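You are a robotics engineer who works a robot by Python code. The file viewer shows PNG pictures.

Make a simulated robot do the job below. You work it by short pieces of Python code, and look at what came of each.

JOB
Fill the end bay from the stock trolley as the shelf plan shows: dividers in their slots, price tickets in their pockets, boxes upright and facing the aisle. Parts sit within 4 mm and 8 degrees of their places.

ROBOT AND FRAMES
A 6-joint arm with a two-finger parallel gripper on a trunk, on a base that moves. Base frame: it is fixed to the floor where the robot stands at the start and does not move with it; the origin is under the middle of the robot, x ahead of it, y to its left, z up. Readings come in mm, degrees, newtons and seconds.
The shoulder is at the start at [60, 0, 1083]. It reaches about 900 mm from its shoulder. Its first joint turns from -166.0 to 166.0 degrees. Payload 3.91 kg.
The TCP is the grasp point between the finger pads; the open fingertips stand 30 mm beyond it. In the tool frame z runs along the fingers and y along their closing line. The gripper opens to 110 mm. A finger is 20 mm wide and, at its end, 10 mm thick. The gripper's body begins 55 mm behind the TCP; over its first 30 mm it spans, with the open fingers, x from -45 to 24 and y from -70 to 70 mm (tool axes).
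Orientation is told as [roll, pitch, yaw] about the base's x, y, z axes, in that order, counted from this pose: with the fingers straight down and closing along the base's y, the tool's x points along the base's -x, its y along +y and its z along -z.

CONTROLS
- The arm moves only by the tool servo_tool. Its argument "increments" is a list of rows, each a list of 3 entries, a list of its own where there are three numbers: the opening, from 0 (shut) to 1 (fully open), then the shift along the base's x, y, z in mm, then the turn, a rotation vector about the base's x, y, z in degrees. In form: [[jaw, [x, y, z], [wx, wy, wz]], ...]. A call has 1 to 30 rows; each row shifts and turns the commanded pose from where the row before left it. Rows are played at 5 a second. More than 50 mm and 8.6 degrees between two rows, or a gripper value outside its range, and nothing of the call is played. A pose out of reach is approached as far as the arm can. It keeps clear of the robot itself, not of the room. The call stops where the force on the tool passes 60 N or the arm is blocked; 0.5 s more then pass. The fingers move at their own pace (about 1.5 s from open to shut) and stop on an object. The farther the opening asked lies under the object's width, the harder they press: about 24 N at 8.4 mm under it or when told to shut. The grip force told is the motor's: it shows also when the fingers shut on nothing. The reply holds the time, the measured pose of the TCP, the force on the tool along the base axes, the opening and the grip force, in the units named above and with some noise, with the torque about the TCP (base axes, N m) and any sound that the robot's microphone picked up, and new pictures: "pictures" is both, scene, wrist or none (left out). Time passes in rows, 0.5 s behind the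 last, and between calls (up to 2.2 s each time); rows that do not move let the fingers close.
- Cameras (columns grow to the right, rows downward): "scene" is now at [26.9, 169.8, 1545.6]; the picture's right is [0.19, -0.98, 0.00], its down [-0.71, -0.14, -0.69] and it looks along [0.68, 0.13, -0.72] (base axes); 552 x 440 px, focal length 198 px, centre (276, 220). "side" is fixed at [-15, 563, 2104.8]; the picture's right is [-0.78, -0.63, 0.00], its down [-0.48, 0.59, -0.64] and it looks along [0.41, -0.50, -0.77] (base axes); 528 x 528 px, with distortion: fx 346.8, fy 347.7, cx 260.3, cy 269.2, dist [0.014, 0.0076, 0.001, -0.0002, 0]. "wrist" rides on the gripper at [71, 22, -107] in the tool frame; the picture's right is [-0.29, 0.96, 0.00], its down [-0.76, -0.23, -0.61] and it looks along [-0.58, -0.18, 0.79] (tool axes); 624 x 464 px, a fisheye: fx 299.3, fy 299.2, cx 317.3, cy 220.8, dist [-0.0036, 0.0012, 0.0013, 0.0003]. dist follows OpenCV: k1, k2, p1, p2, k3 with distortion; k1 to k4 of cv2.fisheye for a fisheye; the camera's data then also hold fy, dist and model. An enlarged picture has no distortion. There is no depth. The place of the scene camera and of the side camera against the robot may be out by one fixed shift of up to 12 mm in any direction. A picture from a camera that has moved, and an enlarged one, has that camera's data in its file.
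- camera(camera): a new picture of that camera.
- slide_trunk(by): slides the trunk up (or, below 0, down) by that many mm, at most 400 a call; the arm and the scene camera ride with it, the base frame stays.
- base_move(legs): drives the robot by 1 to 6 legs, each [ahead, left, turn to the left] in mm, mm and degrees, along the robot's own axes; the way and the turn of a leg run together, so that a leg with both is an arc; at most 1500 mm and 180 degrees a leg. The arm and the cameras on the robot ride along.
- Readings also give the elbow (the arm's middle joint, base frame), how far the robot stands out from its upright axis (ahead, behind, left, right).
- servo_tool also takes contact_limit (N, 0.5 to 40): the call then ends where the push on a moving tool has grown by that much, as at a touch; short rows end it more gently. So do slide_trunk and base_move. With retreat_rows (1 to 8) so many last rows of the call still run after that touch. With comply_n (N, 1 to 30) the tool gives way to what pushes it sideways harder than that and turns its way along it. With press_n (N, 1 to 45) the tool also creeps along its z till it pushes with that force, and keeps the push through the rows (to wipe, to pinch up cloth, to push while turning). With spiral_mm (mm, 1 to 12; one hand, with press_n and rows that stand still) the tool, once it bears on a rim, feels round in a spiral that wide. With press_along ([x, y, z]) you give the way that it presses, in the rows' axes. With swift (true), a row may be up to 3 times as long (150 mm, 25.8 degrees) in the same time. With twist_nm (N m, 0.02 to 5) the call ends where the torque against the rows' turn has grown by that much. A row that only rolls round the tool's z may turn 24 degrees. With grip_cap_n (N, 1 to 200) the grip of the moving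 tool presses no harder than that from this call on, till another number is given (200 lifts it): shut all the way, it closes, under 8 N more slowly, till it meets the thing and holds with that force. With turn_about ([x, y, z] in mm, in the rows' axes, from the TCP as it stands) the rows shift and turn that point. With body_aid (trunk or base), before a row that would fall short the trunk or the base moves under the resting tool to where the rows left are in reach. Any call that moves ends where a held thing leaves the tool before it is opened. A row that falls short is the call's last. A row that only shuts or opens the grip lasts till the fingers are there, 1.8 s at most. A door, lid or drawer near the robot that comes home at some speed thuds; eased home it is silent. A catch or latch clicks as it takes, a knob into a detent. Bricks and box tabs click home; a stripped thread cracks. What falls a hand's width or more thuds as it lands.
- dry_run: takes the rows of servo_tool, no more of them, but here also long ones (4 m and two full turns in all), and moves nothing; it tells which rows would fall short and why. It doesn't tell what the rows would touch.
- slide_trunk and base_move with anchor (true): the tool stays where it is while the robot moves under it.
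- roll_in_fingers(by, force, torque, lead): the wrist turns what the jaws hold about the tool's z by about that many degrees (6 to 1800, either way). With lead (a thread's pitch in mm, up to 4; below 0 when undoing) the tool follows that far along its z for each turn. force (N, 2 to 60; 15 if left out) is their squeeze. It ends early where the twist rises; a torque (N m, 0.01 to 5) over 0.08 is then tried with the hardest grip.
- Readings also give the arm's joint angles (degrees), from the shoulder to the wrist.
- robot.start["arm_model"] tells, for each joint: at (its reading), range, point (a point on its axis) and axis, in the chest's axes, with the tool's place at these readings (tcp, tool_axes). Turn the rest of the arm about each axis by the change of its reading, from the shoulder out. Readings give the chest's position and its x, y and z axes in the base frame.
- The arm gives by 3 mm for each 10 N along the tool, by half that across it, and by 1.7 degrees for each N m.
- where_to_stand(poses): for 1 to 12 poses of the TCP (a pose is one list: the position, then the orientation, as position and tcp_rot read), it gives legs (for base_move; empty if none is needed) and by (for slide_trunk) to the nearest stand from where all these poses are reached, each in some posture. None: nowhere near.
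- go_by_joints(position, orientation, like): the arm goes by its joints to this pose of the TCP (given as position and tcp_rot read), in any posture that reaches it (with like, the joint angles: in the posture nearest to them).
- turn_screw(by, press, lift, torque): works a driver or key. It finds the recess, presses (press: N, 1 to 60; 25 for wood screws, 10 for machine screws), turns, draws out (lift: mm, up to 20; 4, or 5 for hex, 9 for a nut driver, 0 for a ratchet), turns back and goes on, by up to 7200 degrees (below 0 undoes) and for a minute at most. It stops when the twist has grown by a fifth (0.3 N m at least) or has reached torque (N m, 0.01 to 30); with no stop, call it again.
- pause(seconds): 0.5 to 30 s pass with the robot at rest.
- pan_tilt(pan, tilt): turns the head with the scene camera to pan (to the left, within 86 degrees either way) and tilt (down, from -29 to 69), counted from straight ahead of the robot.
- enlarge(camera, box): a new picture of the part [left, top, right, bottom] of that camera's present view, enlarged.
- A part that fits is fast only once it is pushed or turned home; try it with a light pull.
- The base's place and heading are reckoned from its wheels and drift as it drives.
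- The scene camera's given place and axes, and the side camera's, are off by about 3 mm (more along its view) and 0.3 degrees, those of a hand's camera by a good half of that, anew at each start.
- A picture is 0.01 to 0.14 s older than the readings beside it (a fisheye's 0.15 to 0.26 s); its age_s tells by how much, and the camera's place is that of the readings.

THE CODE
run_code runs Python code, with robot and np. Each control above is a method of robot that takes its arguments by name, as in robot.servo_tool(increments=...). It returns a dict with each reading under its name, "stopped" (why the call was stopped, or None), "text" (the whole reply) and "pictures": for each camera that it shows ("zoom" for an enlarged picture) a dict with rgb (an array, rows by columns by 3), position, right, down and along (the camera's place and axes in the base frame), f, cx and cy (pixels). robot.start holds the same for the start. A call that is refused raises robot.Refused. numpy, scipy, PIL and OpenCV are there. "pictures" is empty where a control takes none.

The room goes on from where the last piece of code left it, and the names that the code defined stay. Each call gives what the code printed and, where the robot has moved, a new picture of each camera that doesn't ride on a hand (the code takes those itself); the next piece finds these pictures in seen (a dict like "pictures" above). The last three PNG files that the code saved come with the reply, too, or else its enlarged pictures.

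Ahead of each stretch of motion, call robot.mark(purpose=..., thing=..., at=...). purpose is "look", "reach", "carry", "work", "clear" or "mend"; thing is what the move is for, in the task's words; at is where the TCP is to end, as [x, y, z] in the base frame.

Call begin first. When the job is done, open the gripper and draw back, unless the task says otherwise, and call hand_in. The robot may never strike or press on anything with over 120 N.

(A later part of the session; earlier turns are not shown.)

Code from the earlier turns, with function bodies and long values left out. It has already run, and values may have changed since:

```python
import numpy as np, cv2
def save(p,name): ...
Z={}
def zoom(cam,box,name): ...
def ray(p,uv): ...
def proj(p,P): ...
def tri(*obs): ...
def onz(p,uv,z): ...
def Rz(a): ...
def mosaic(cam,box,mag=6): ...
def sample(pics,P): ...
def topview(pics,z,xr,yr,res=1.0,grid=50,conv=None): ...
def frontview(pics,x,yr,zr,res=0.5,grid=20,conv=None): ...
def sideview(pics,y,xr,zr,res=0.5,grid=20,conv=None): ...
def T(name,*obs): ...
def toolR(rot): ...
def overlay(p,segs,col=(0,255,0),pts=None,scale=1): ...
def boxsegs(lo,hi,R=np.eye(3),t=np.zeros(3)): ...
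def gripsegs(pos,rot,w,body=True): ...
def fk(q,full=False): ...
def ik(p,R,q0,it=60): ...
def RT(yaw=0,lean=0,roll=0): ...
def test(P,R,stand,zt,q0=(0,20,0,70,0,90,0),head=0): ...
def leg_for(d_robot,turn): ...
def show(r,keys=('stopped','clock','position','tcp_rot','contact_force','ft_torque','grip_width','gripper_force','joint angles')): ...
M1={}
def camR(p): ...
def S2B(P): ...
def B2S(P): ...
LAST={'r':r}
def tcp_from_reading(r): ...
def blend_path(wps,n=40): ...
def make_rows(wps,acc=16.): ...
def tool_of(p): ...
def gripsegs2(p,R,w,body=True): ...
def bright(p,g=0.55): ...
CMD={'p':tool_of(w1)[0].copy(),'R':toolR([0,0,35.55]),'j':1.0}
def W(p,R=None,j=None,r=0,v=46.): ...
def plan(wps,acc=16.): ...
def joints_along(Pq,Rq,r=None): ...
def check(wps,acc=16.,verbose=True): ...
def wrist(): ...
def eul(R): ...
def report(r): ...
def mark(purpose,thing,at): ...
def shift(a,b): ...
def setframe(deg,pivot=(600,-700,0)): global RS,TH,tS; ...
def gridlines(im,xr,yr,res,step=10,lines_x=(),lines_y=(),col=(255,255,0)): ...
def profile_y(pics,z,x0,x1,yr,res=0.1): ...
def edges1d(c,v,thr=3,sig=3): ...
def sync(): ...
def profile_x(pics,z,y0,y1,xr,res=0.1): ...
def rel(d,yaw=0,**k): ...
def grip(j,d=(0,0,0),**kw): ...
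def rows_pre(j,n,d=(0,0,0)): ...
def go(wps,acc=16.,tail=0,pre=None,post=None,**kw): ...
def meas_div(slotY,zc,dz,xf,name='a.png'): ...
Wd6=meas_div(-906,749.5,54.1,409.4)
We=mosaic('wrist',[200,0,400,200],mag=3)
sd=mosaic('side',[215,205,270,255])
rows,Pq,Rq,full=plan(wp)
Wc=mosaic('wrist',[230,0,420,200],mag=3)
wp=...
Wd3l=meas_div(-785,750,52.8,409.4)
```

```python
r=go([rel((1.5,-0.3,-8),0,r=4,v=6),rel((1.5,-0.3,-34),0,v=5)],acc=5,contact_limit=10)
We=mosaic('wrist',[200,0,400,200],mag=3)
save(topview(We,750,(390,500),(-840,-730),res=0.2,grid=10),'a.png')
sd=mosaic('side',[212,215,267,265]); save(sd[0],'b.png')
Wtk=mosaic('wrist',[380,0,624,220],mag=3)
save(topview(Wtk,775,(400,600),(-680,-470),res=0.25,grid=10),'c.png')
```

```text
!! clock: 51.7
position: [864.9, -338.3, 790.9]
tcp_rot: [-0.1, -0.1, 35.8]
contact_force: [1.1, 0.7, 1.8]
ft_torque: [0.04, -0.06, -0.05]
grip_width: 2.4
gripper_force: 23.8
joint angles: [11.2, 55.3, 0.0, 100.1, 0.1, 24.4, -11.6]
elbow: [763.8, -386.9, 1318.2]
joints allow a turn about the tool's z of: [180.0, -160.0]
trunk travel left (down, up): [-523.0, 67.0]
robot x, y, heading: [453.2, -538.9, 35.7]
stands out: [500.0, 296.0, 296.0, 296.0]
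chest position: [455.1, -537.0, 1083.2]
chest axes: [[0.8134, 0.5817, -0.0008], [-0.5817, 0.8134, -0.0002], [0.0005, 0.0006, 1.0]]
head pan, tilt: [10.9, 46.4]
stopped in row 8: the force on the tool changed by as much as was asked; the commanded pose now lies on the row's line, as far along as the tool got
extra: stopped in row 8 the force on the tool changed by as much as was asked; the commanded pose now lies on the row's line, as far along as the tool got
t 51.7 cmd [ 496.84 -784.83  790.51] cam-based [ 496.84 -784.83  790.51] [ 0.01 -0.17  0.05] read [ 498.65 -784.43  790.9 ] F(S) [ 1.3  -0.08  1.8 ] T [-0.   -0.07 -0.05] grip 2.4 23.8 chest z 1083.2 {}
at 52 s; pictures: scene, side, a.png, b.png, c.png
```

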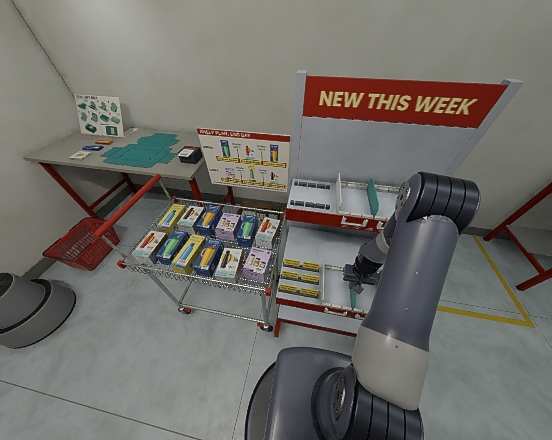

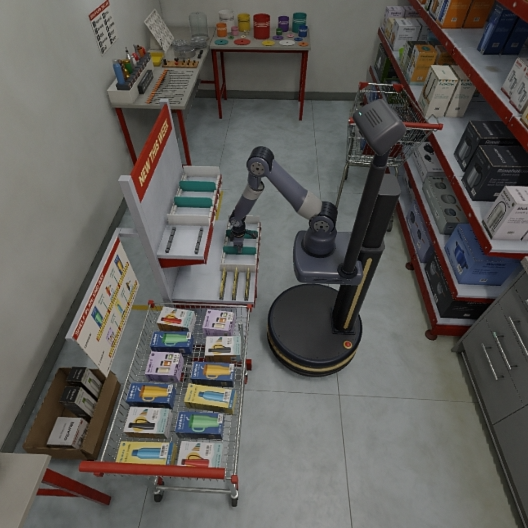

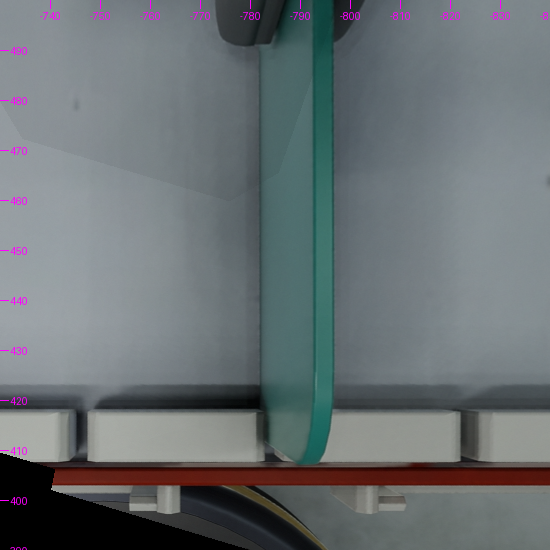

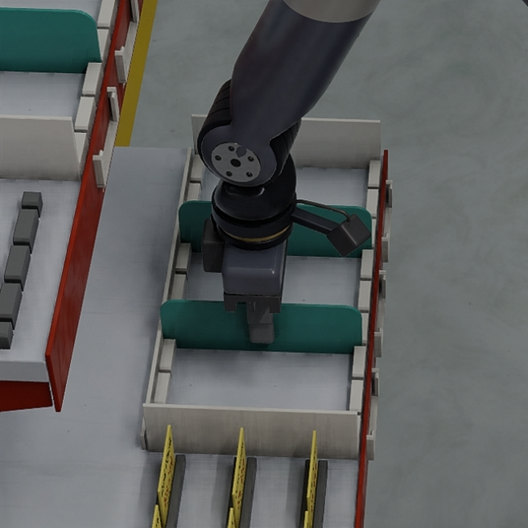

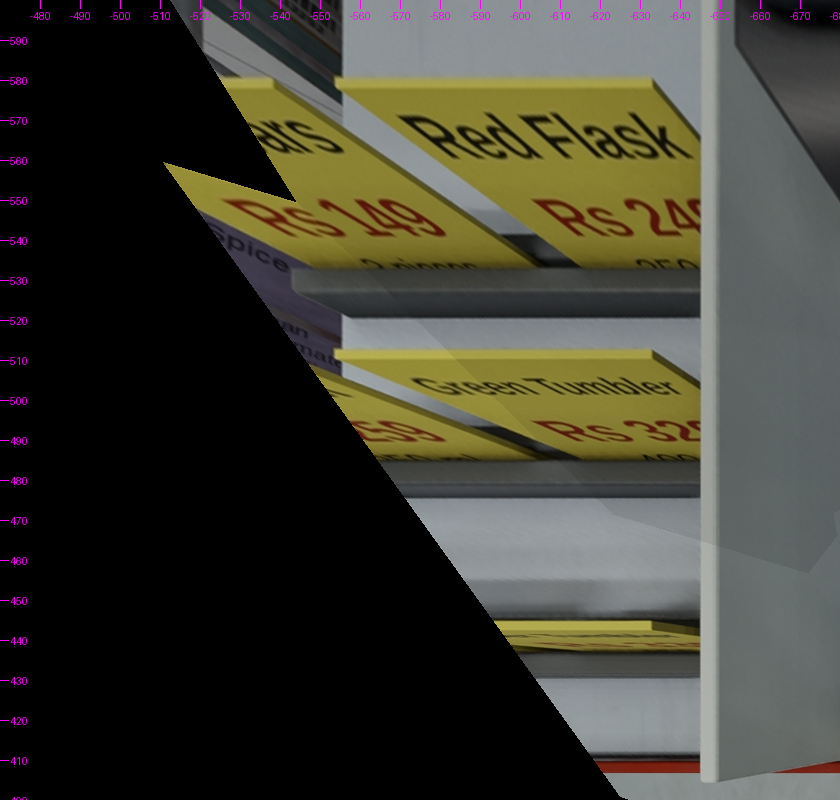

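```python
Wp=mosaic('wrist',[60,0,330,90],mag=6)
save(np.vstack([topview(Wp,745,(388,420),(-900,-780),res=0.1,grid=5),topview(Wd3l,745,(388,420),(-830,-710),res=0.1,grid=5),topview(Wd6,745,(388,420),(-950,-830),res=0.1,grid=5)]),'a.png')
print(B2S(Wp[0]['position']),B2S(Wd3l[0]['position']),B2S(Wd6[0]['position']))
zoom('scene',[334,208,374,236],'z1')
save(np.vstack([frontview(M1['bay'],594,(-780,-660),(1000,1070),res=0.12,grid=5),frontview(M1['bay'],435,(-660,-470),(730,800),res=0.19,grid=5)]),'b.png')
```

```text
[ 425.5  -762.91  897.3 ] [ 423.55 -761.5   928.5 ] [ 425.31 -884.05  931.  ]
at 52 s; pictures: a.png, z1.png, b.png
```

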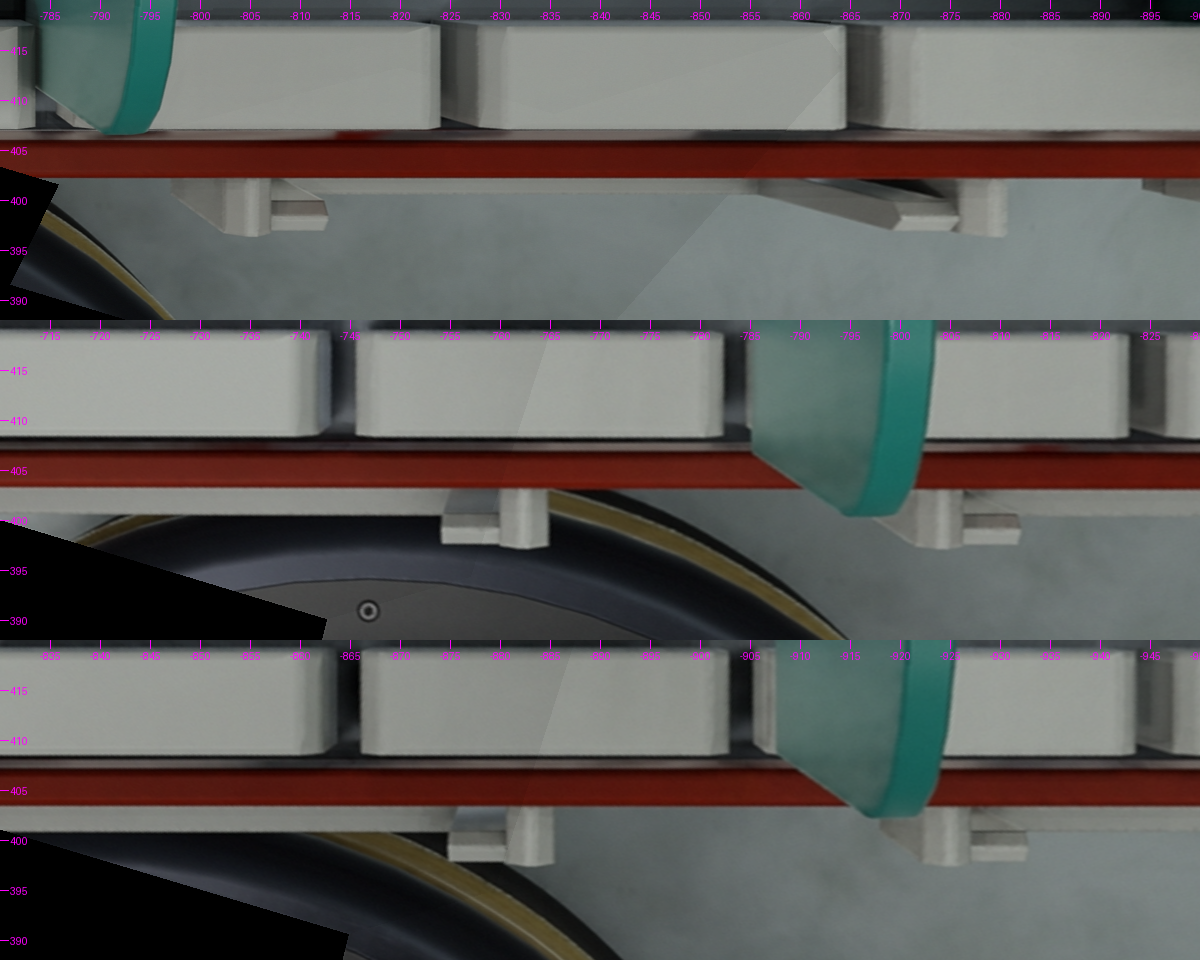

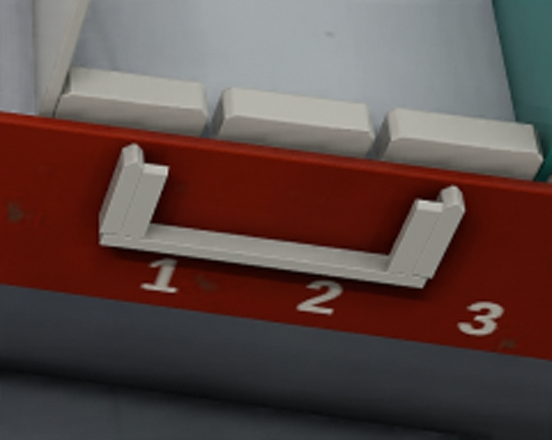

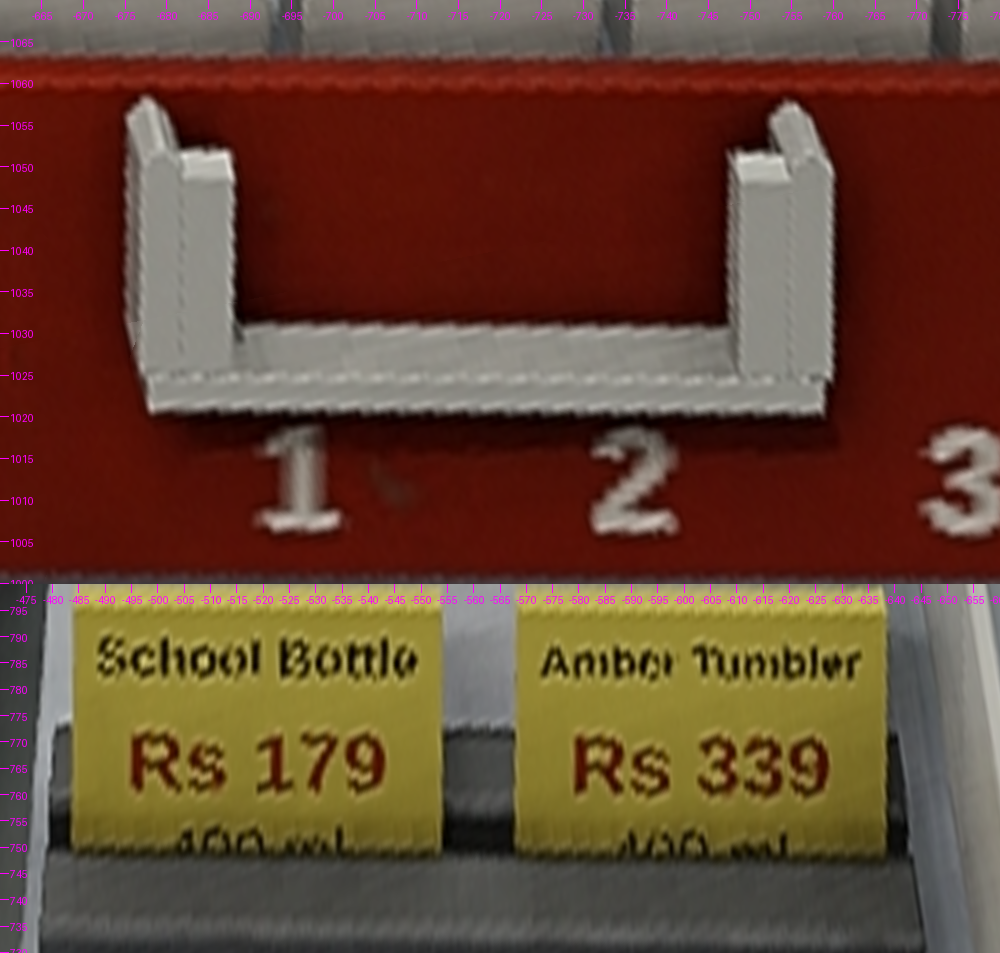

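```python
def trunk(by,**kw):
    r=robot.slide_trunk(by=float(by),**kw); LAST['r']=r
    if not kw.get('anchor'): CMD['p']=CMD['p']+np.array([0,0,by])
    if r['stopped']: print('!!',r['text'])
    report(r); return r
mark('clear','divider',(497,-785,850))
r=grip(0.16)
mark('reach','Amber Tumbler ticket',(442,-613.3,805))
wp=[W((497,-784.8,850),RT(),r=22,v=30),W((442,-613.3,922),RT(90),j=0.15)]
check(wp)
r=go(wp)
r=trunk(-80)
def tk_view(X,Y,name='a.png',ztop=789.4):
    Wt=mosaic('wrist',[200,0,440,240],mag=3)
    save(topview(Wt,ztop,(X-40,X+80),(Y-70,Y+70),res=0.15,grid=10),name)
    for y in (Y-28,Y-15): 
        c,v=profile_x(Wt,ztop,y-3,y+3,(X-12,X+12)); print('x at',y,edges1d(c,v[:,1]-v[:,2]*.5,thr=12))
    print('tcp',B2S(tool_of(Wt[0])[0]),'cam',B2S(Wt[0]['position'])); return Wt
Wt=tk_view(442,-613.3); save(wrist(),'w.png')
```

```text
t 52.2 cmd [ 496.84 -784.83  790.51] cam-based [ 496.37 -784.84  789.94] [-0.01 -0.11  0.06] read [ 497.68 -783.73  790.1 ] F(S) [-0.02  0.14  0.3 ] T [-0.03 -0.    0.  ] grip 17.3 0.0 chest z 1083.2 {'mean force': [-0.25, -0.41, 0.55]}
16 rows; q end [-16.  31.   0. 111.  -0.  38. -74.   0.] min [-16.  31.   0. 100.  -0.  24. -74.   0.] max [ 11.  55.   0. 111.   0.  38. -12.   0.] max step [3. 4. 0. 1. 0. 4. 6.]
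every row is in reach
t 56.2 cmd [ 442.  -613.3  922. ] cam-based [ 441.84 -613.67  923.79] [ 0.21  0.27 89.91] read [ 441.56 -613.64  923.  ] F(S) [-0.93  0.42  0.4 ] T [ 0.02 -0.    0.  ] grip 17.3 0.1 chest z 1083.3 {}
t 57.7 cmd [ 442.  -613.3  842. ] cam-based [ 442.42 -613.75  843.17] [ 0.18  0.29 89.71] read [ 440.91 -614.03  843.3 ] F(S) [-0.01  0.5   0.4 ] T [ 0.03  0.02 -0.01] grip 17.3 0.2 chest z 1004.5 {}
x at -641.3 [(445.58, -16), (444.18, 81), (442.07, -22), (440.47, 19), (439.27, -15), (437.54, -49), (436.11, 18), (430.56, 21)]
x at -628.3 [(445.62, -20), (444.2, 85), (441.38, -24), (440.54, 32), (439.43, -19), (437.58, -59), (436.17, 17), (430.58, 24)]
tcp [ 442.42 -613.75  843.17] cam [ 420.39 -684.09  950.6 ]
at 58 s; pictures: scene, side, a.png, w.png
```

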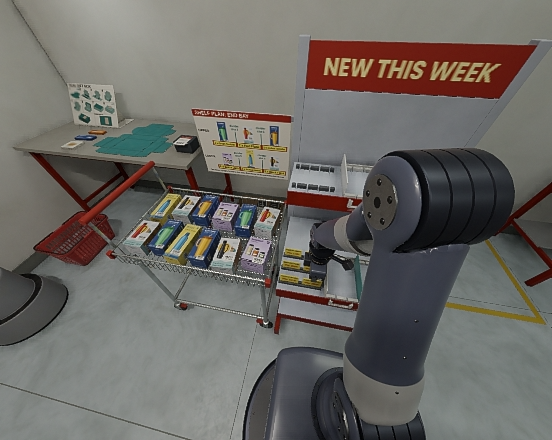

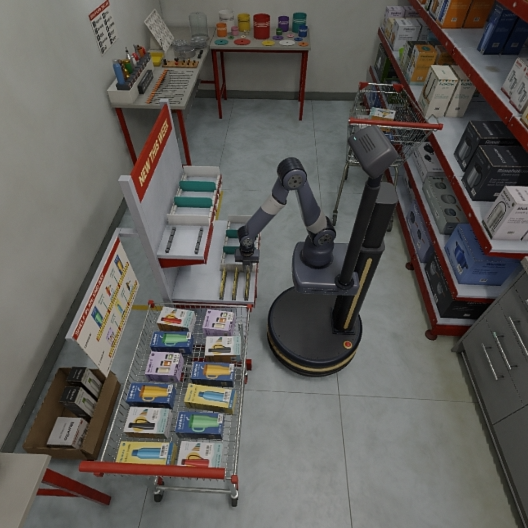

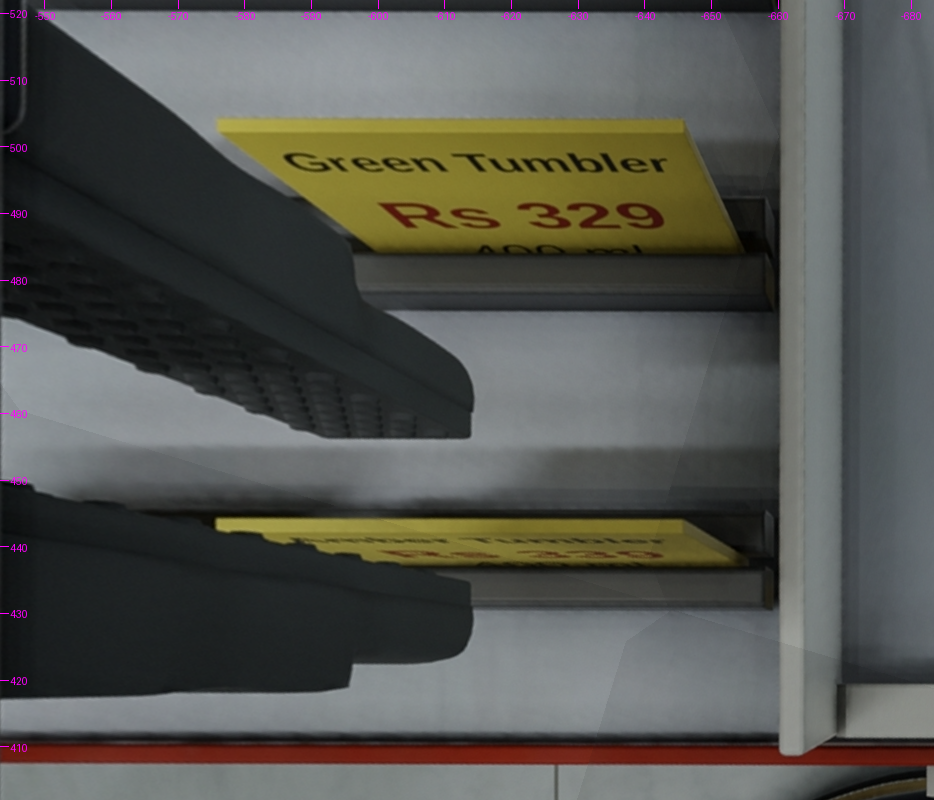

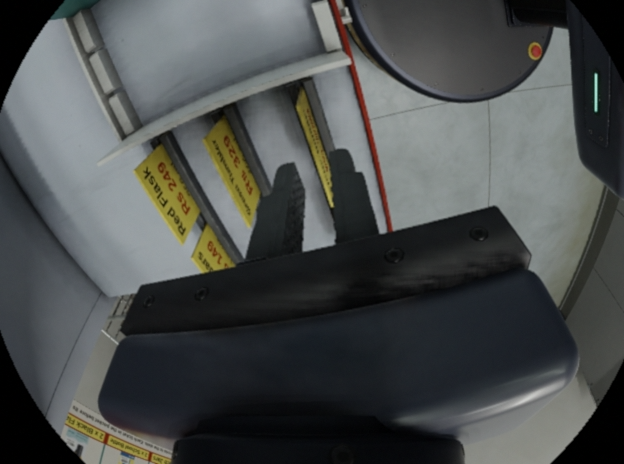

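```python
r=go([rel((0.7,3.1,-16),0.15,r=8,v=15),rel((0.7,3.1,-38.5),0.15,v=12)],acc=10,post=(0,3))
Wt1=tk_view(442,-613.3)
```

```text
t 60.0 cmd [ 442.7 -610.2  803.5] cam-based [ 443.22 -609.85  803.39] [ 0.37  0.3  90.32] read [ 441.29 -610.6   803.6 ] F(S) [ 0.33  0.63 -0.1 ] T [0.01 0.02 0.02] grip 1.1 23.5 chest z 1004.5 {'mean force': [0.17, -0.14, -0.38]}
x at -641.3 [(444.82, 55), (442.79, -21), (441.52, -20), (440.72, 16), (439.17, -21), (438.12, 17), (437.25, -36), (435.46, 15), (430.5, 13)]
x at -628.3 [(444.72, 53), (442.68, -25), (441.51, -22), (440.71, 15), (437.07, -20), (430.51, 15)]
tcp [ 443.22 -609.85  803.39] cam [ 422.31 -680.41  910.9 ]
at 60 s; pictures: scene, side, a.png
```

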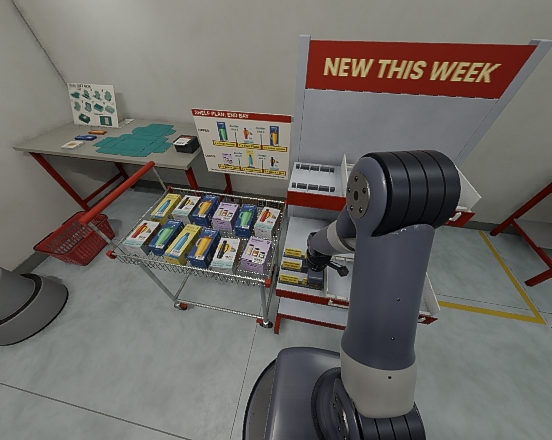

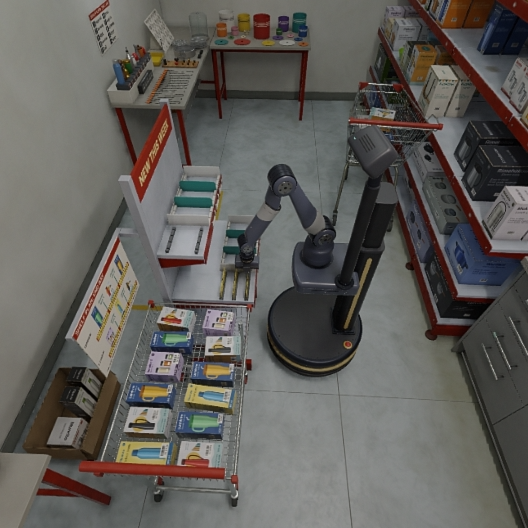

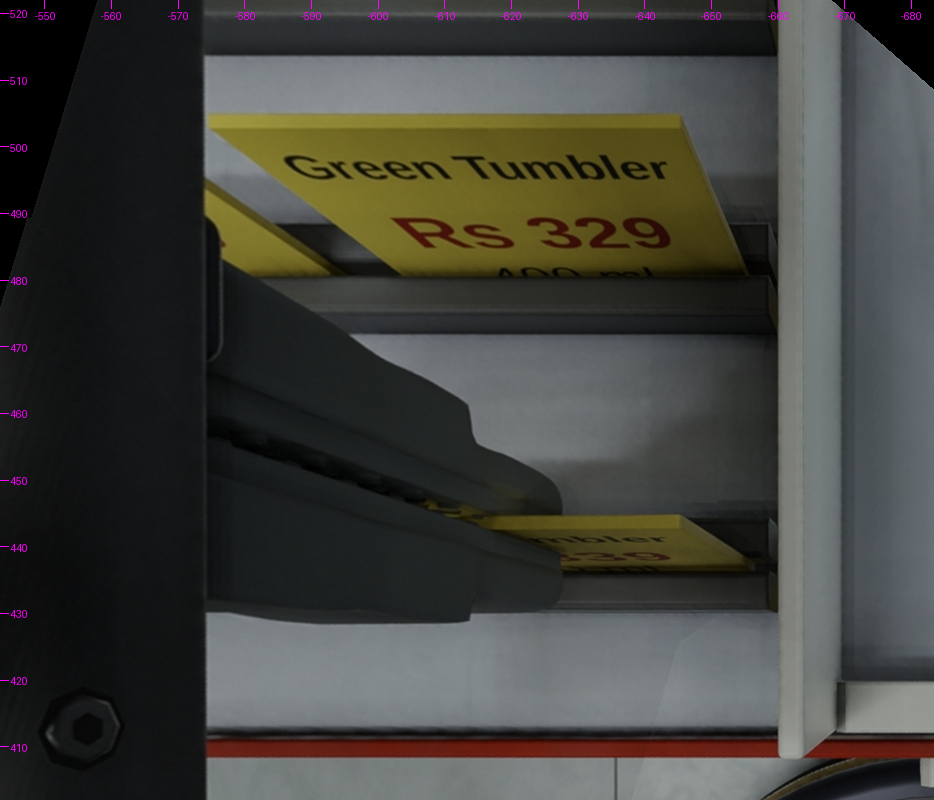

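```python
wp=[W((442.7,-610.2,885),RT(90),r=25,v=30),W((515,-940,1145),RT(90),r=70),W((601,-965.5,1145),RT(90),r=8,v=35),W((601,-965.5,1130),RT(90),v=12)]
check(wp)
rows,Pq,Rq,full=plan(wp); print(B2S(Pq).round(0).tolist())
mark('carry','Amber Tumbler ticket to upper right pocket',(601.8,-965.5,1095))
r=go(wp,tail=2)
Wp1=mosaic('wrist',[230,20,430,230],mag=4)
p=B2S(tool_of(Wp1[0])[0]); print(p,B2S(Wp1[0]['position']))
save(np.vstack([topview(Wp1,1057,(585,625),(-1020,-910),res=0.1,grid=5),topview(Wp1,p[2]-65,(585,625),(-1020,-910),res=0.1,grid=5)]),'a.png')
save(frontview(Wp1,p[0]-1,(-1020,-910),(1020,1130),res=0.15,grid=5),'b.png')
zoom('scene',[425,185,505,250],'z1')
```

```text
18 rows; q end [  28.   42.    0.   36.    0.  102. -118.    0.] min [ -16.   16.    0.   35.    0.   31. -119.    0.] max [ 29.  42.   0. 111.   0. 104. -74.   0.] max step [ 6.  6.  0. 10.  0.  5.  6.]
every row is in reach
[[443.0, -610.0, 804.0], [443.0, -610.0, 811.0], [443.0, -610.0, 833.0], [443.0, -610.0, 862.0], [445.0, -619.0, 889.0], [451.0, -648.0, 915.0], [459.0, -683.0, 942.0], [466.0, -717.0, 969.0], [474.0, -751.0, 996.0], [481.0, -785.0, 1023.0], [489.0, -820.0, 1050.0], [496.0, -854.0, 1077.0], [504.0, -888.0, 1104.0], [517.0, -921.0, 1129.0], [538.0, -944.0, 1142.0], [569.0, -956.0, 1145.0], [593.0, -963.0, 1145.0], [601.0, -966.0, 1137.0], [601.0, -966.0, 1130.0]]
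t 64.9 cmd [ 601.  -965.5 1130. ] cam-based [ 599.26 -964.4  1130.13] [ 0.32 -0.04 89.99] read [ 598.75 -965.2  1131.1 ] F(S) [0.78 0.05 0.3 ] T [ 0.01 -0.01  0.01] grip 1.1 24.0 chest z 1004.9 {'mean force': [0.29, 0.1, -0.19]}
[ 599.26 -964.4  1130.13] [  577.83 -1035.46  1237.2 ]
at 65 s; pictures: scene, side, a.png, b.png, z1.png
```

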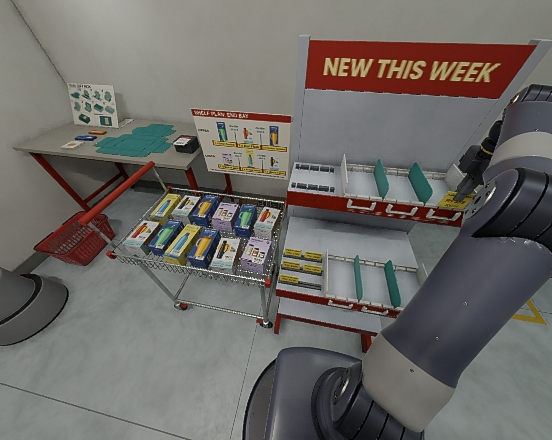

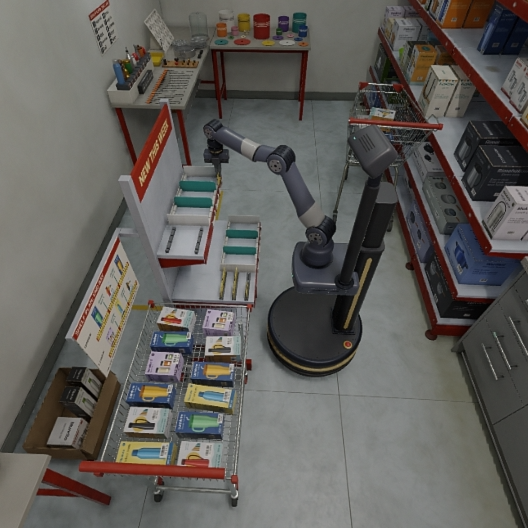

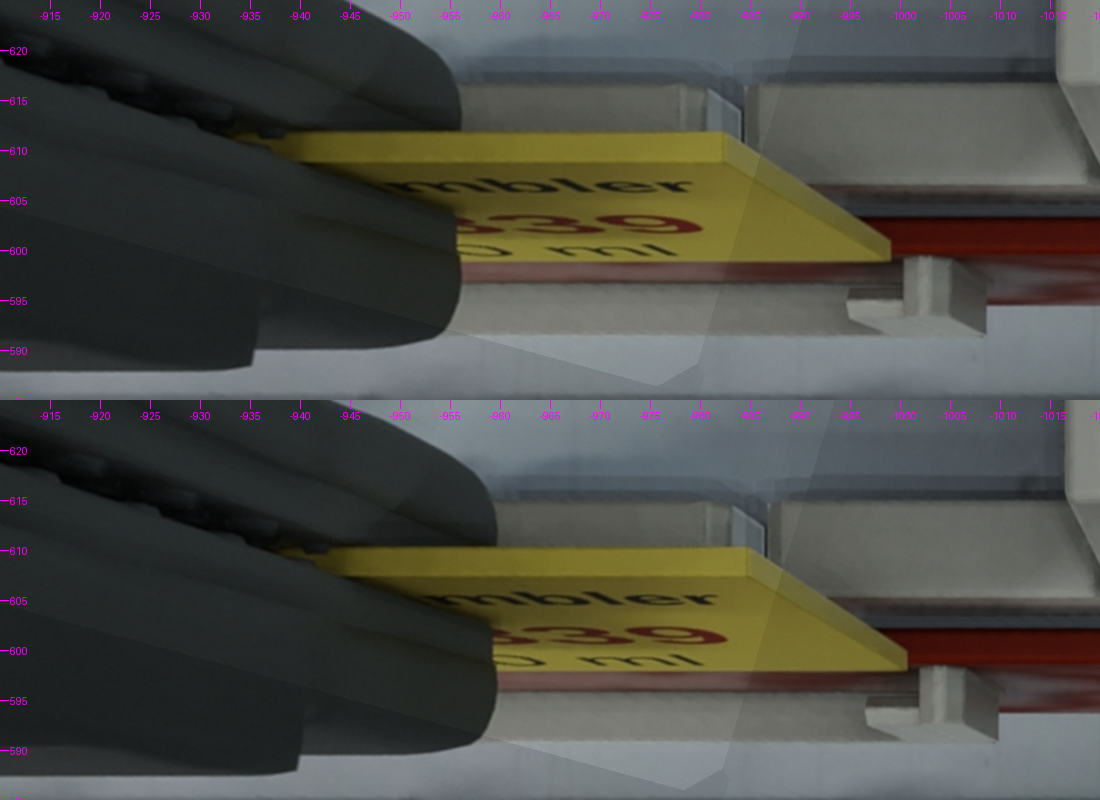

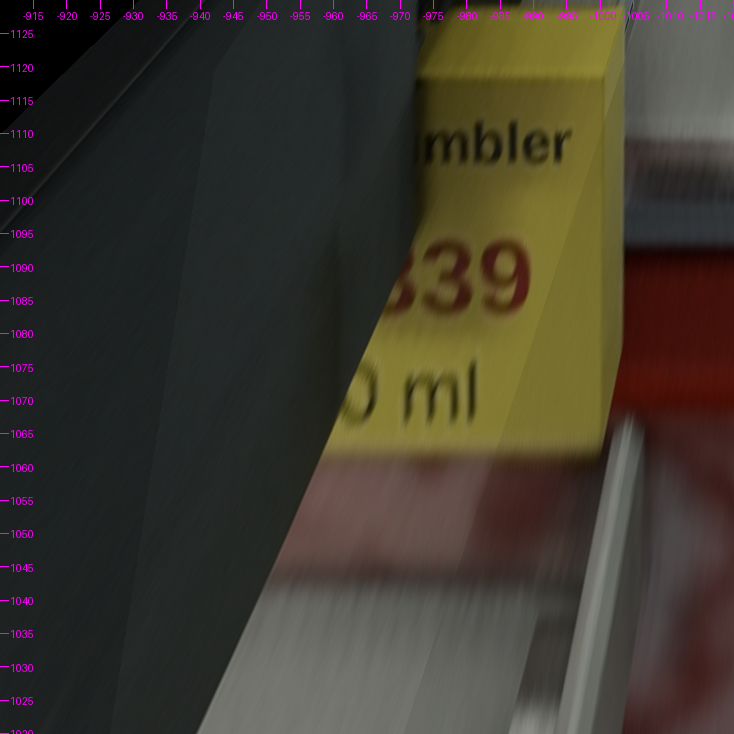

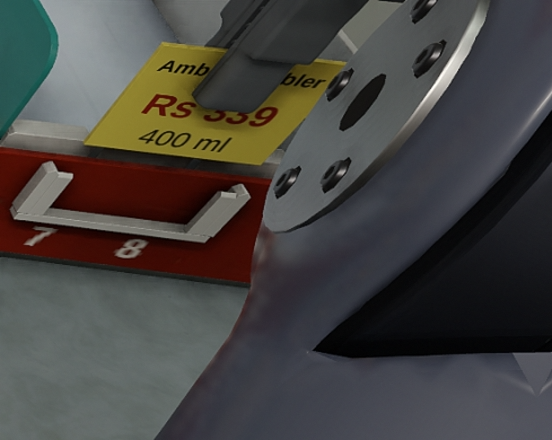

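```python
save(frontview([Z['z1']],593,(-1010,-910),(1000,1130),res=0.2,grid=5),'c.png')
r=go([rel((-1.5,1.4,-2),0,r=1,v=2),rel((-1.5,1.4,-10),0,v=3),rel((-1.5,1.4,-36),0,v=5)],acc=3,contact_limit=4)
def pk_view(X,Y,zf,dz=68):
    Wp1=mosaic('wrist',[230,20,430,230],mag=4)
    p=B2S(tool_of(Wp1[0])[0]); print('tcp',p,'cam',B2S(Wp1[0]['position']))
    save(np.vstack([topview(Wp1,zf,(X-17,X+18),(Y-55,Y+25),res=0.08,grid=5),topview(Wp1,p[2]-dz,(X-17,X+18),(Y-55,Y+25),res=0.08,grid=5)]),'a.png'); return Wp1
Wp2=pk_view(599,-965.5,1057)
zoom('scene',[425,185,505,250],'z2')
```

```text
!! clock: 66.9
position: [1050.8, -423.9, 1113.9]
tcp_rot: [0.2, 0.0, 125.8]
contact_force: [0.8, -0.5, -0.4]
ft_torque: [0.0, -0.02, -0.01]
grip_width: 1.1
gripper_force: 23.8
joint angles: [27.5, 41.0, 0.0, 40.1, -0.1, 99.1, -117.8]
elbow: [718.9, -475.0, 1295.0]
joints allow a turn about the tool's z of: [290.0, -50.0]
trunk travel left (down, up): [-444.0, 146.0]
robot x, y, heading: [453.2, -538.9, 35.7]
stands out: [607.0, 296.0, 296.0, 355.0]
chest position: [455.2, -536.3, 1004.8]
chest axes: [[0.8134, 0.5817, -0.0009], [-0.5817, 0.8134, 0.0001], [0.0008, 0.0004, 1.0]]
head pan, tilt: [10.9, 46.4]
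stopped in row 8: the force on the tool changed by as much as was asked; the commanded pose now lies on the row's line, as far along as the tool got
extra: stopped in row 8 the force on the tool changed by as much as was asked; the commanded pose now lies on the row's line, as far along as the tool got
t 66.9 cmd [ 600.23 -963.82 1116.1 ] cam-based [ 600.23 -963.82 1116.1 ] [ 0.24  0.01 89.92] read [ 599.2  -962.69 1113.9 ] F(S) [ 0.36 -0.87 -0.4 ] T [-0.01 -0.02 -0.01] grip 1.1 23.8 chest z 1004.8 {}
tcp [ 600.23 -963.82 1116.1 ] cam [  578.58 -1034.77  1223.2 ]
at 67 s; pictures: scene, side, c.png, a.png, z2.png
```

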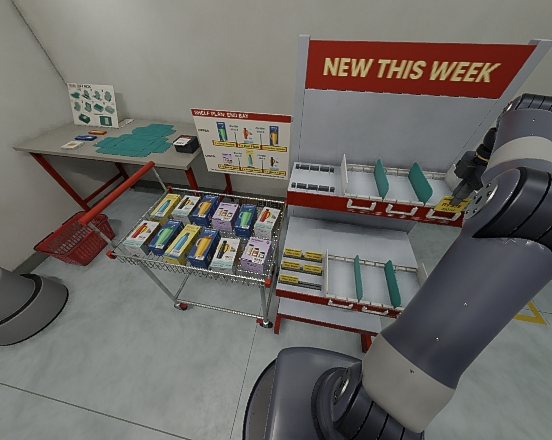

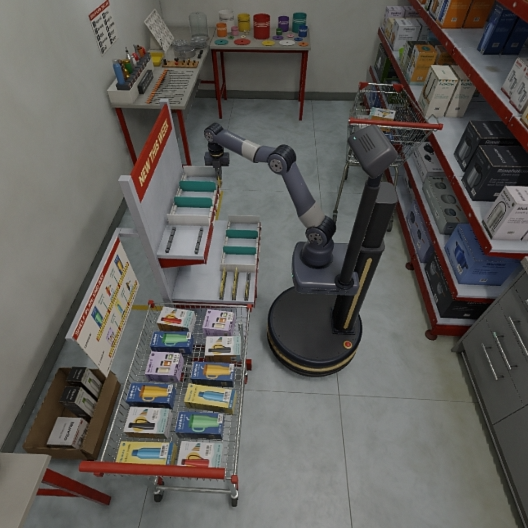

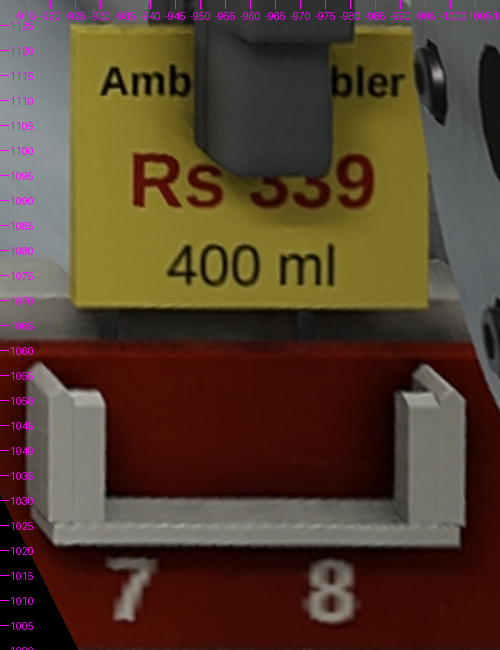

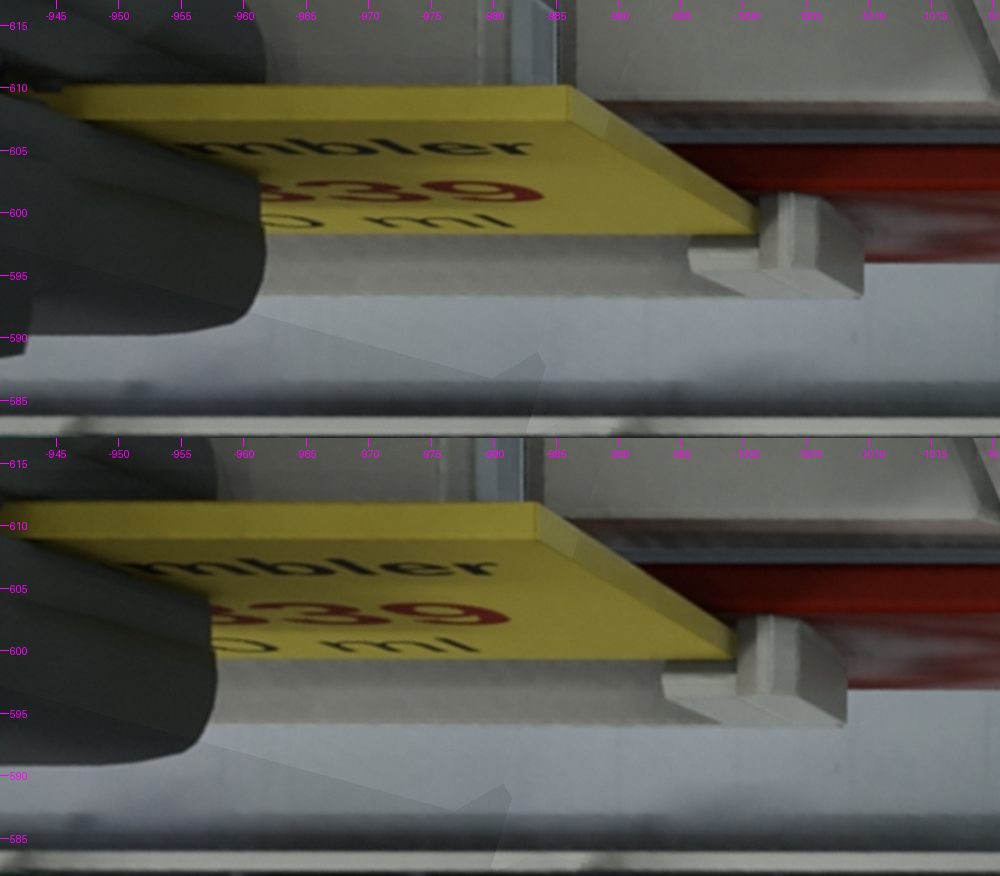

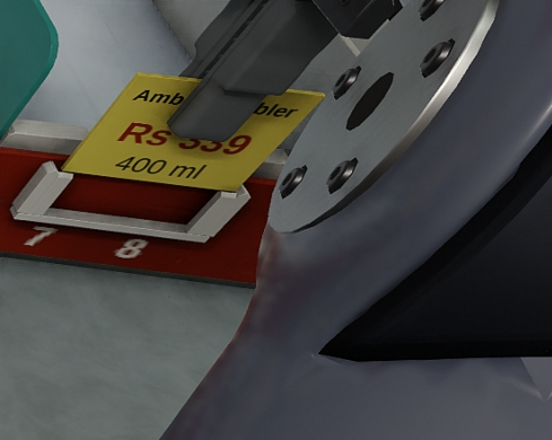

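```python
zoom('scene',[432,198,476,224],'z2')
a=frontview([Z['z2']],593,(-1010,-910),(1015,1075),res=0.1,grid=5); save(a,'a.png')
uv=proj(wrist(),S2B([[599,-999,1052]]))[0]; print(uv)
p=zoom('wrist',[int(uv[0]-40),int(uv[1]-30),int(uv[0]+40),int(uv[1]+30)],'z3')
zoom('side',[200,150,240,190],'z4')
```

```text
[300.27  95.  ]
at 67 s; pictures: a.png, z3.png, z4.png
```

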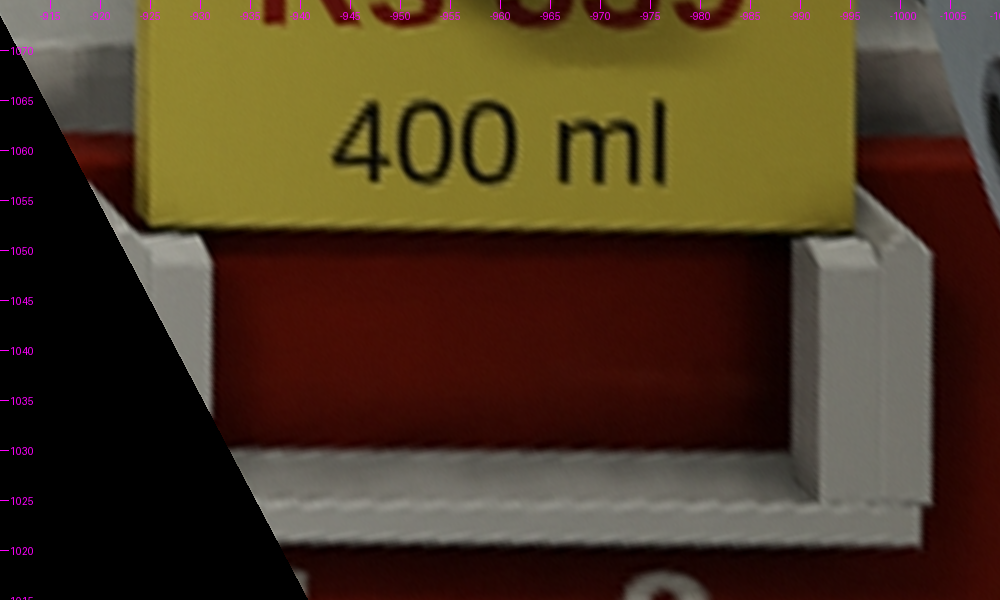

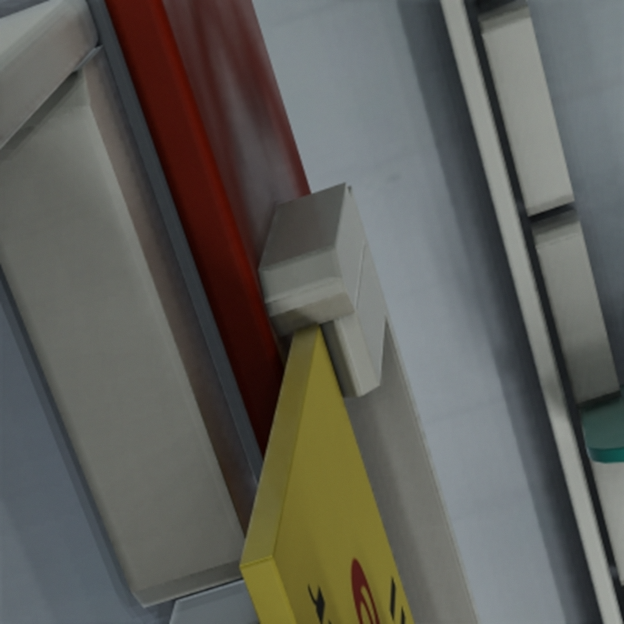

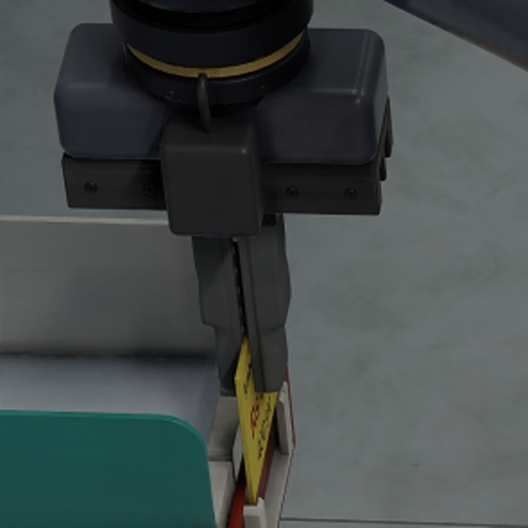

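```python
r=go([rel((1.0,1.3,-0.3),0,r=0.5,v=1.5),rel((1.0,1.3,-5),0,v=2.5),rel((1.0,1.3,-28),0,v=5)],acc=3,contact_limit=7)
Wp2=pk_view(600,-965.5,1056)
zoom('scene',[428,190,484,230],'z2')
save(frontview([Z['z2']],593,(-1010,-910),(1015,1095),res=0.12,grid=5),'b.png')
```

```text
!! clock: 69.3
position: [1050.8, -424.3, 1093.1]
tcp_rot: [0.2, 0.0, 125.8]
contact_force: [0.1, -1.1, -0.4]
ft_torque: [0.02, -0.02, -0.01]
grip_width: 1.1
gripper_force: 23.3
joint angles: [27.4, 41.0, 0.0, 43.7, -0.1, 95.5, -117.6]
elbow: [718.9, -475.0, 1295.0]
joints allow a turn about the tool's z of: [290.0, -50.0]
trunk travel left (down, up): [-444.0, 146.0]
robot x, y, heading: [453.2, -538.9, 35.7]
stands out: [608.0, 296.0, 296.0, 354.0]
chest position: [455.2, -536.3, 1004.8]
chest axes: [[0.8134, 0.5817, -0.0009], [-0.5817, 0.8134, 0.0001], [0.0008, 0.0004, 1.0]]
head pan, tilt: [10.9, 46.4]
stopped in row 9: the force on the tool changed by as much as was asked; the commanded pose now lies on the row's line, as far along as the tool got
extra: stopped in row 9 the force on the tool changed by as much as was asked; the commanded pose now lies on the row's line, as far along as the tool got
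t 69.3 cmd [ 599.31 -963.03 1094.23] cam-based [ 599.31 -963.03 1094.23] [ 0.29 -0.11 90.  ] read [ 598.97 -963.01 1093.1 ] F(S) [-0.56 -0.95 -0.4 ] T [ 0.   -0.03 -0.01] grip 1.1 23.3 chest z 1004.8 {}
tcp [ 599.31 -963.03 1094.23] cam [  577.85 -1034.24  1201.2 ]
at 69 s; pictures: scene, side, a.png, z2.png, b.png
```

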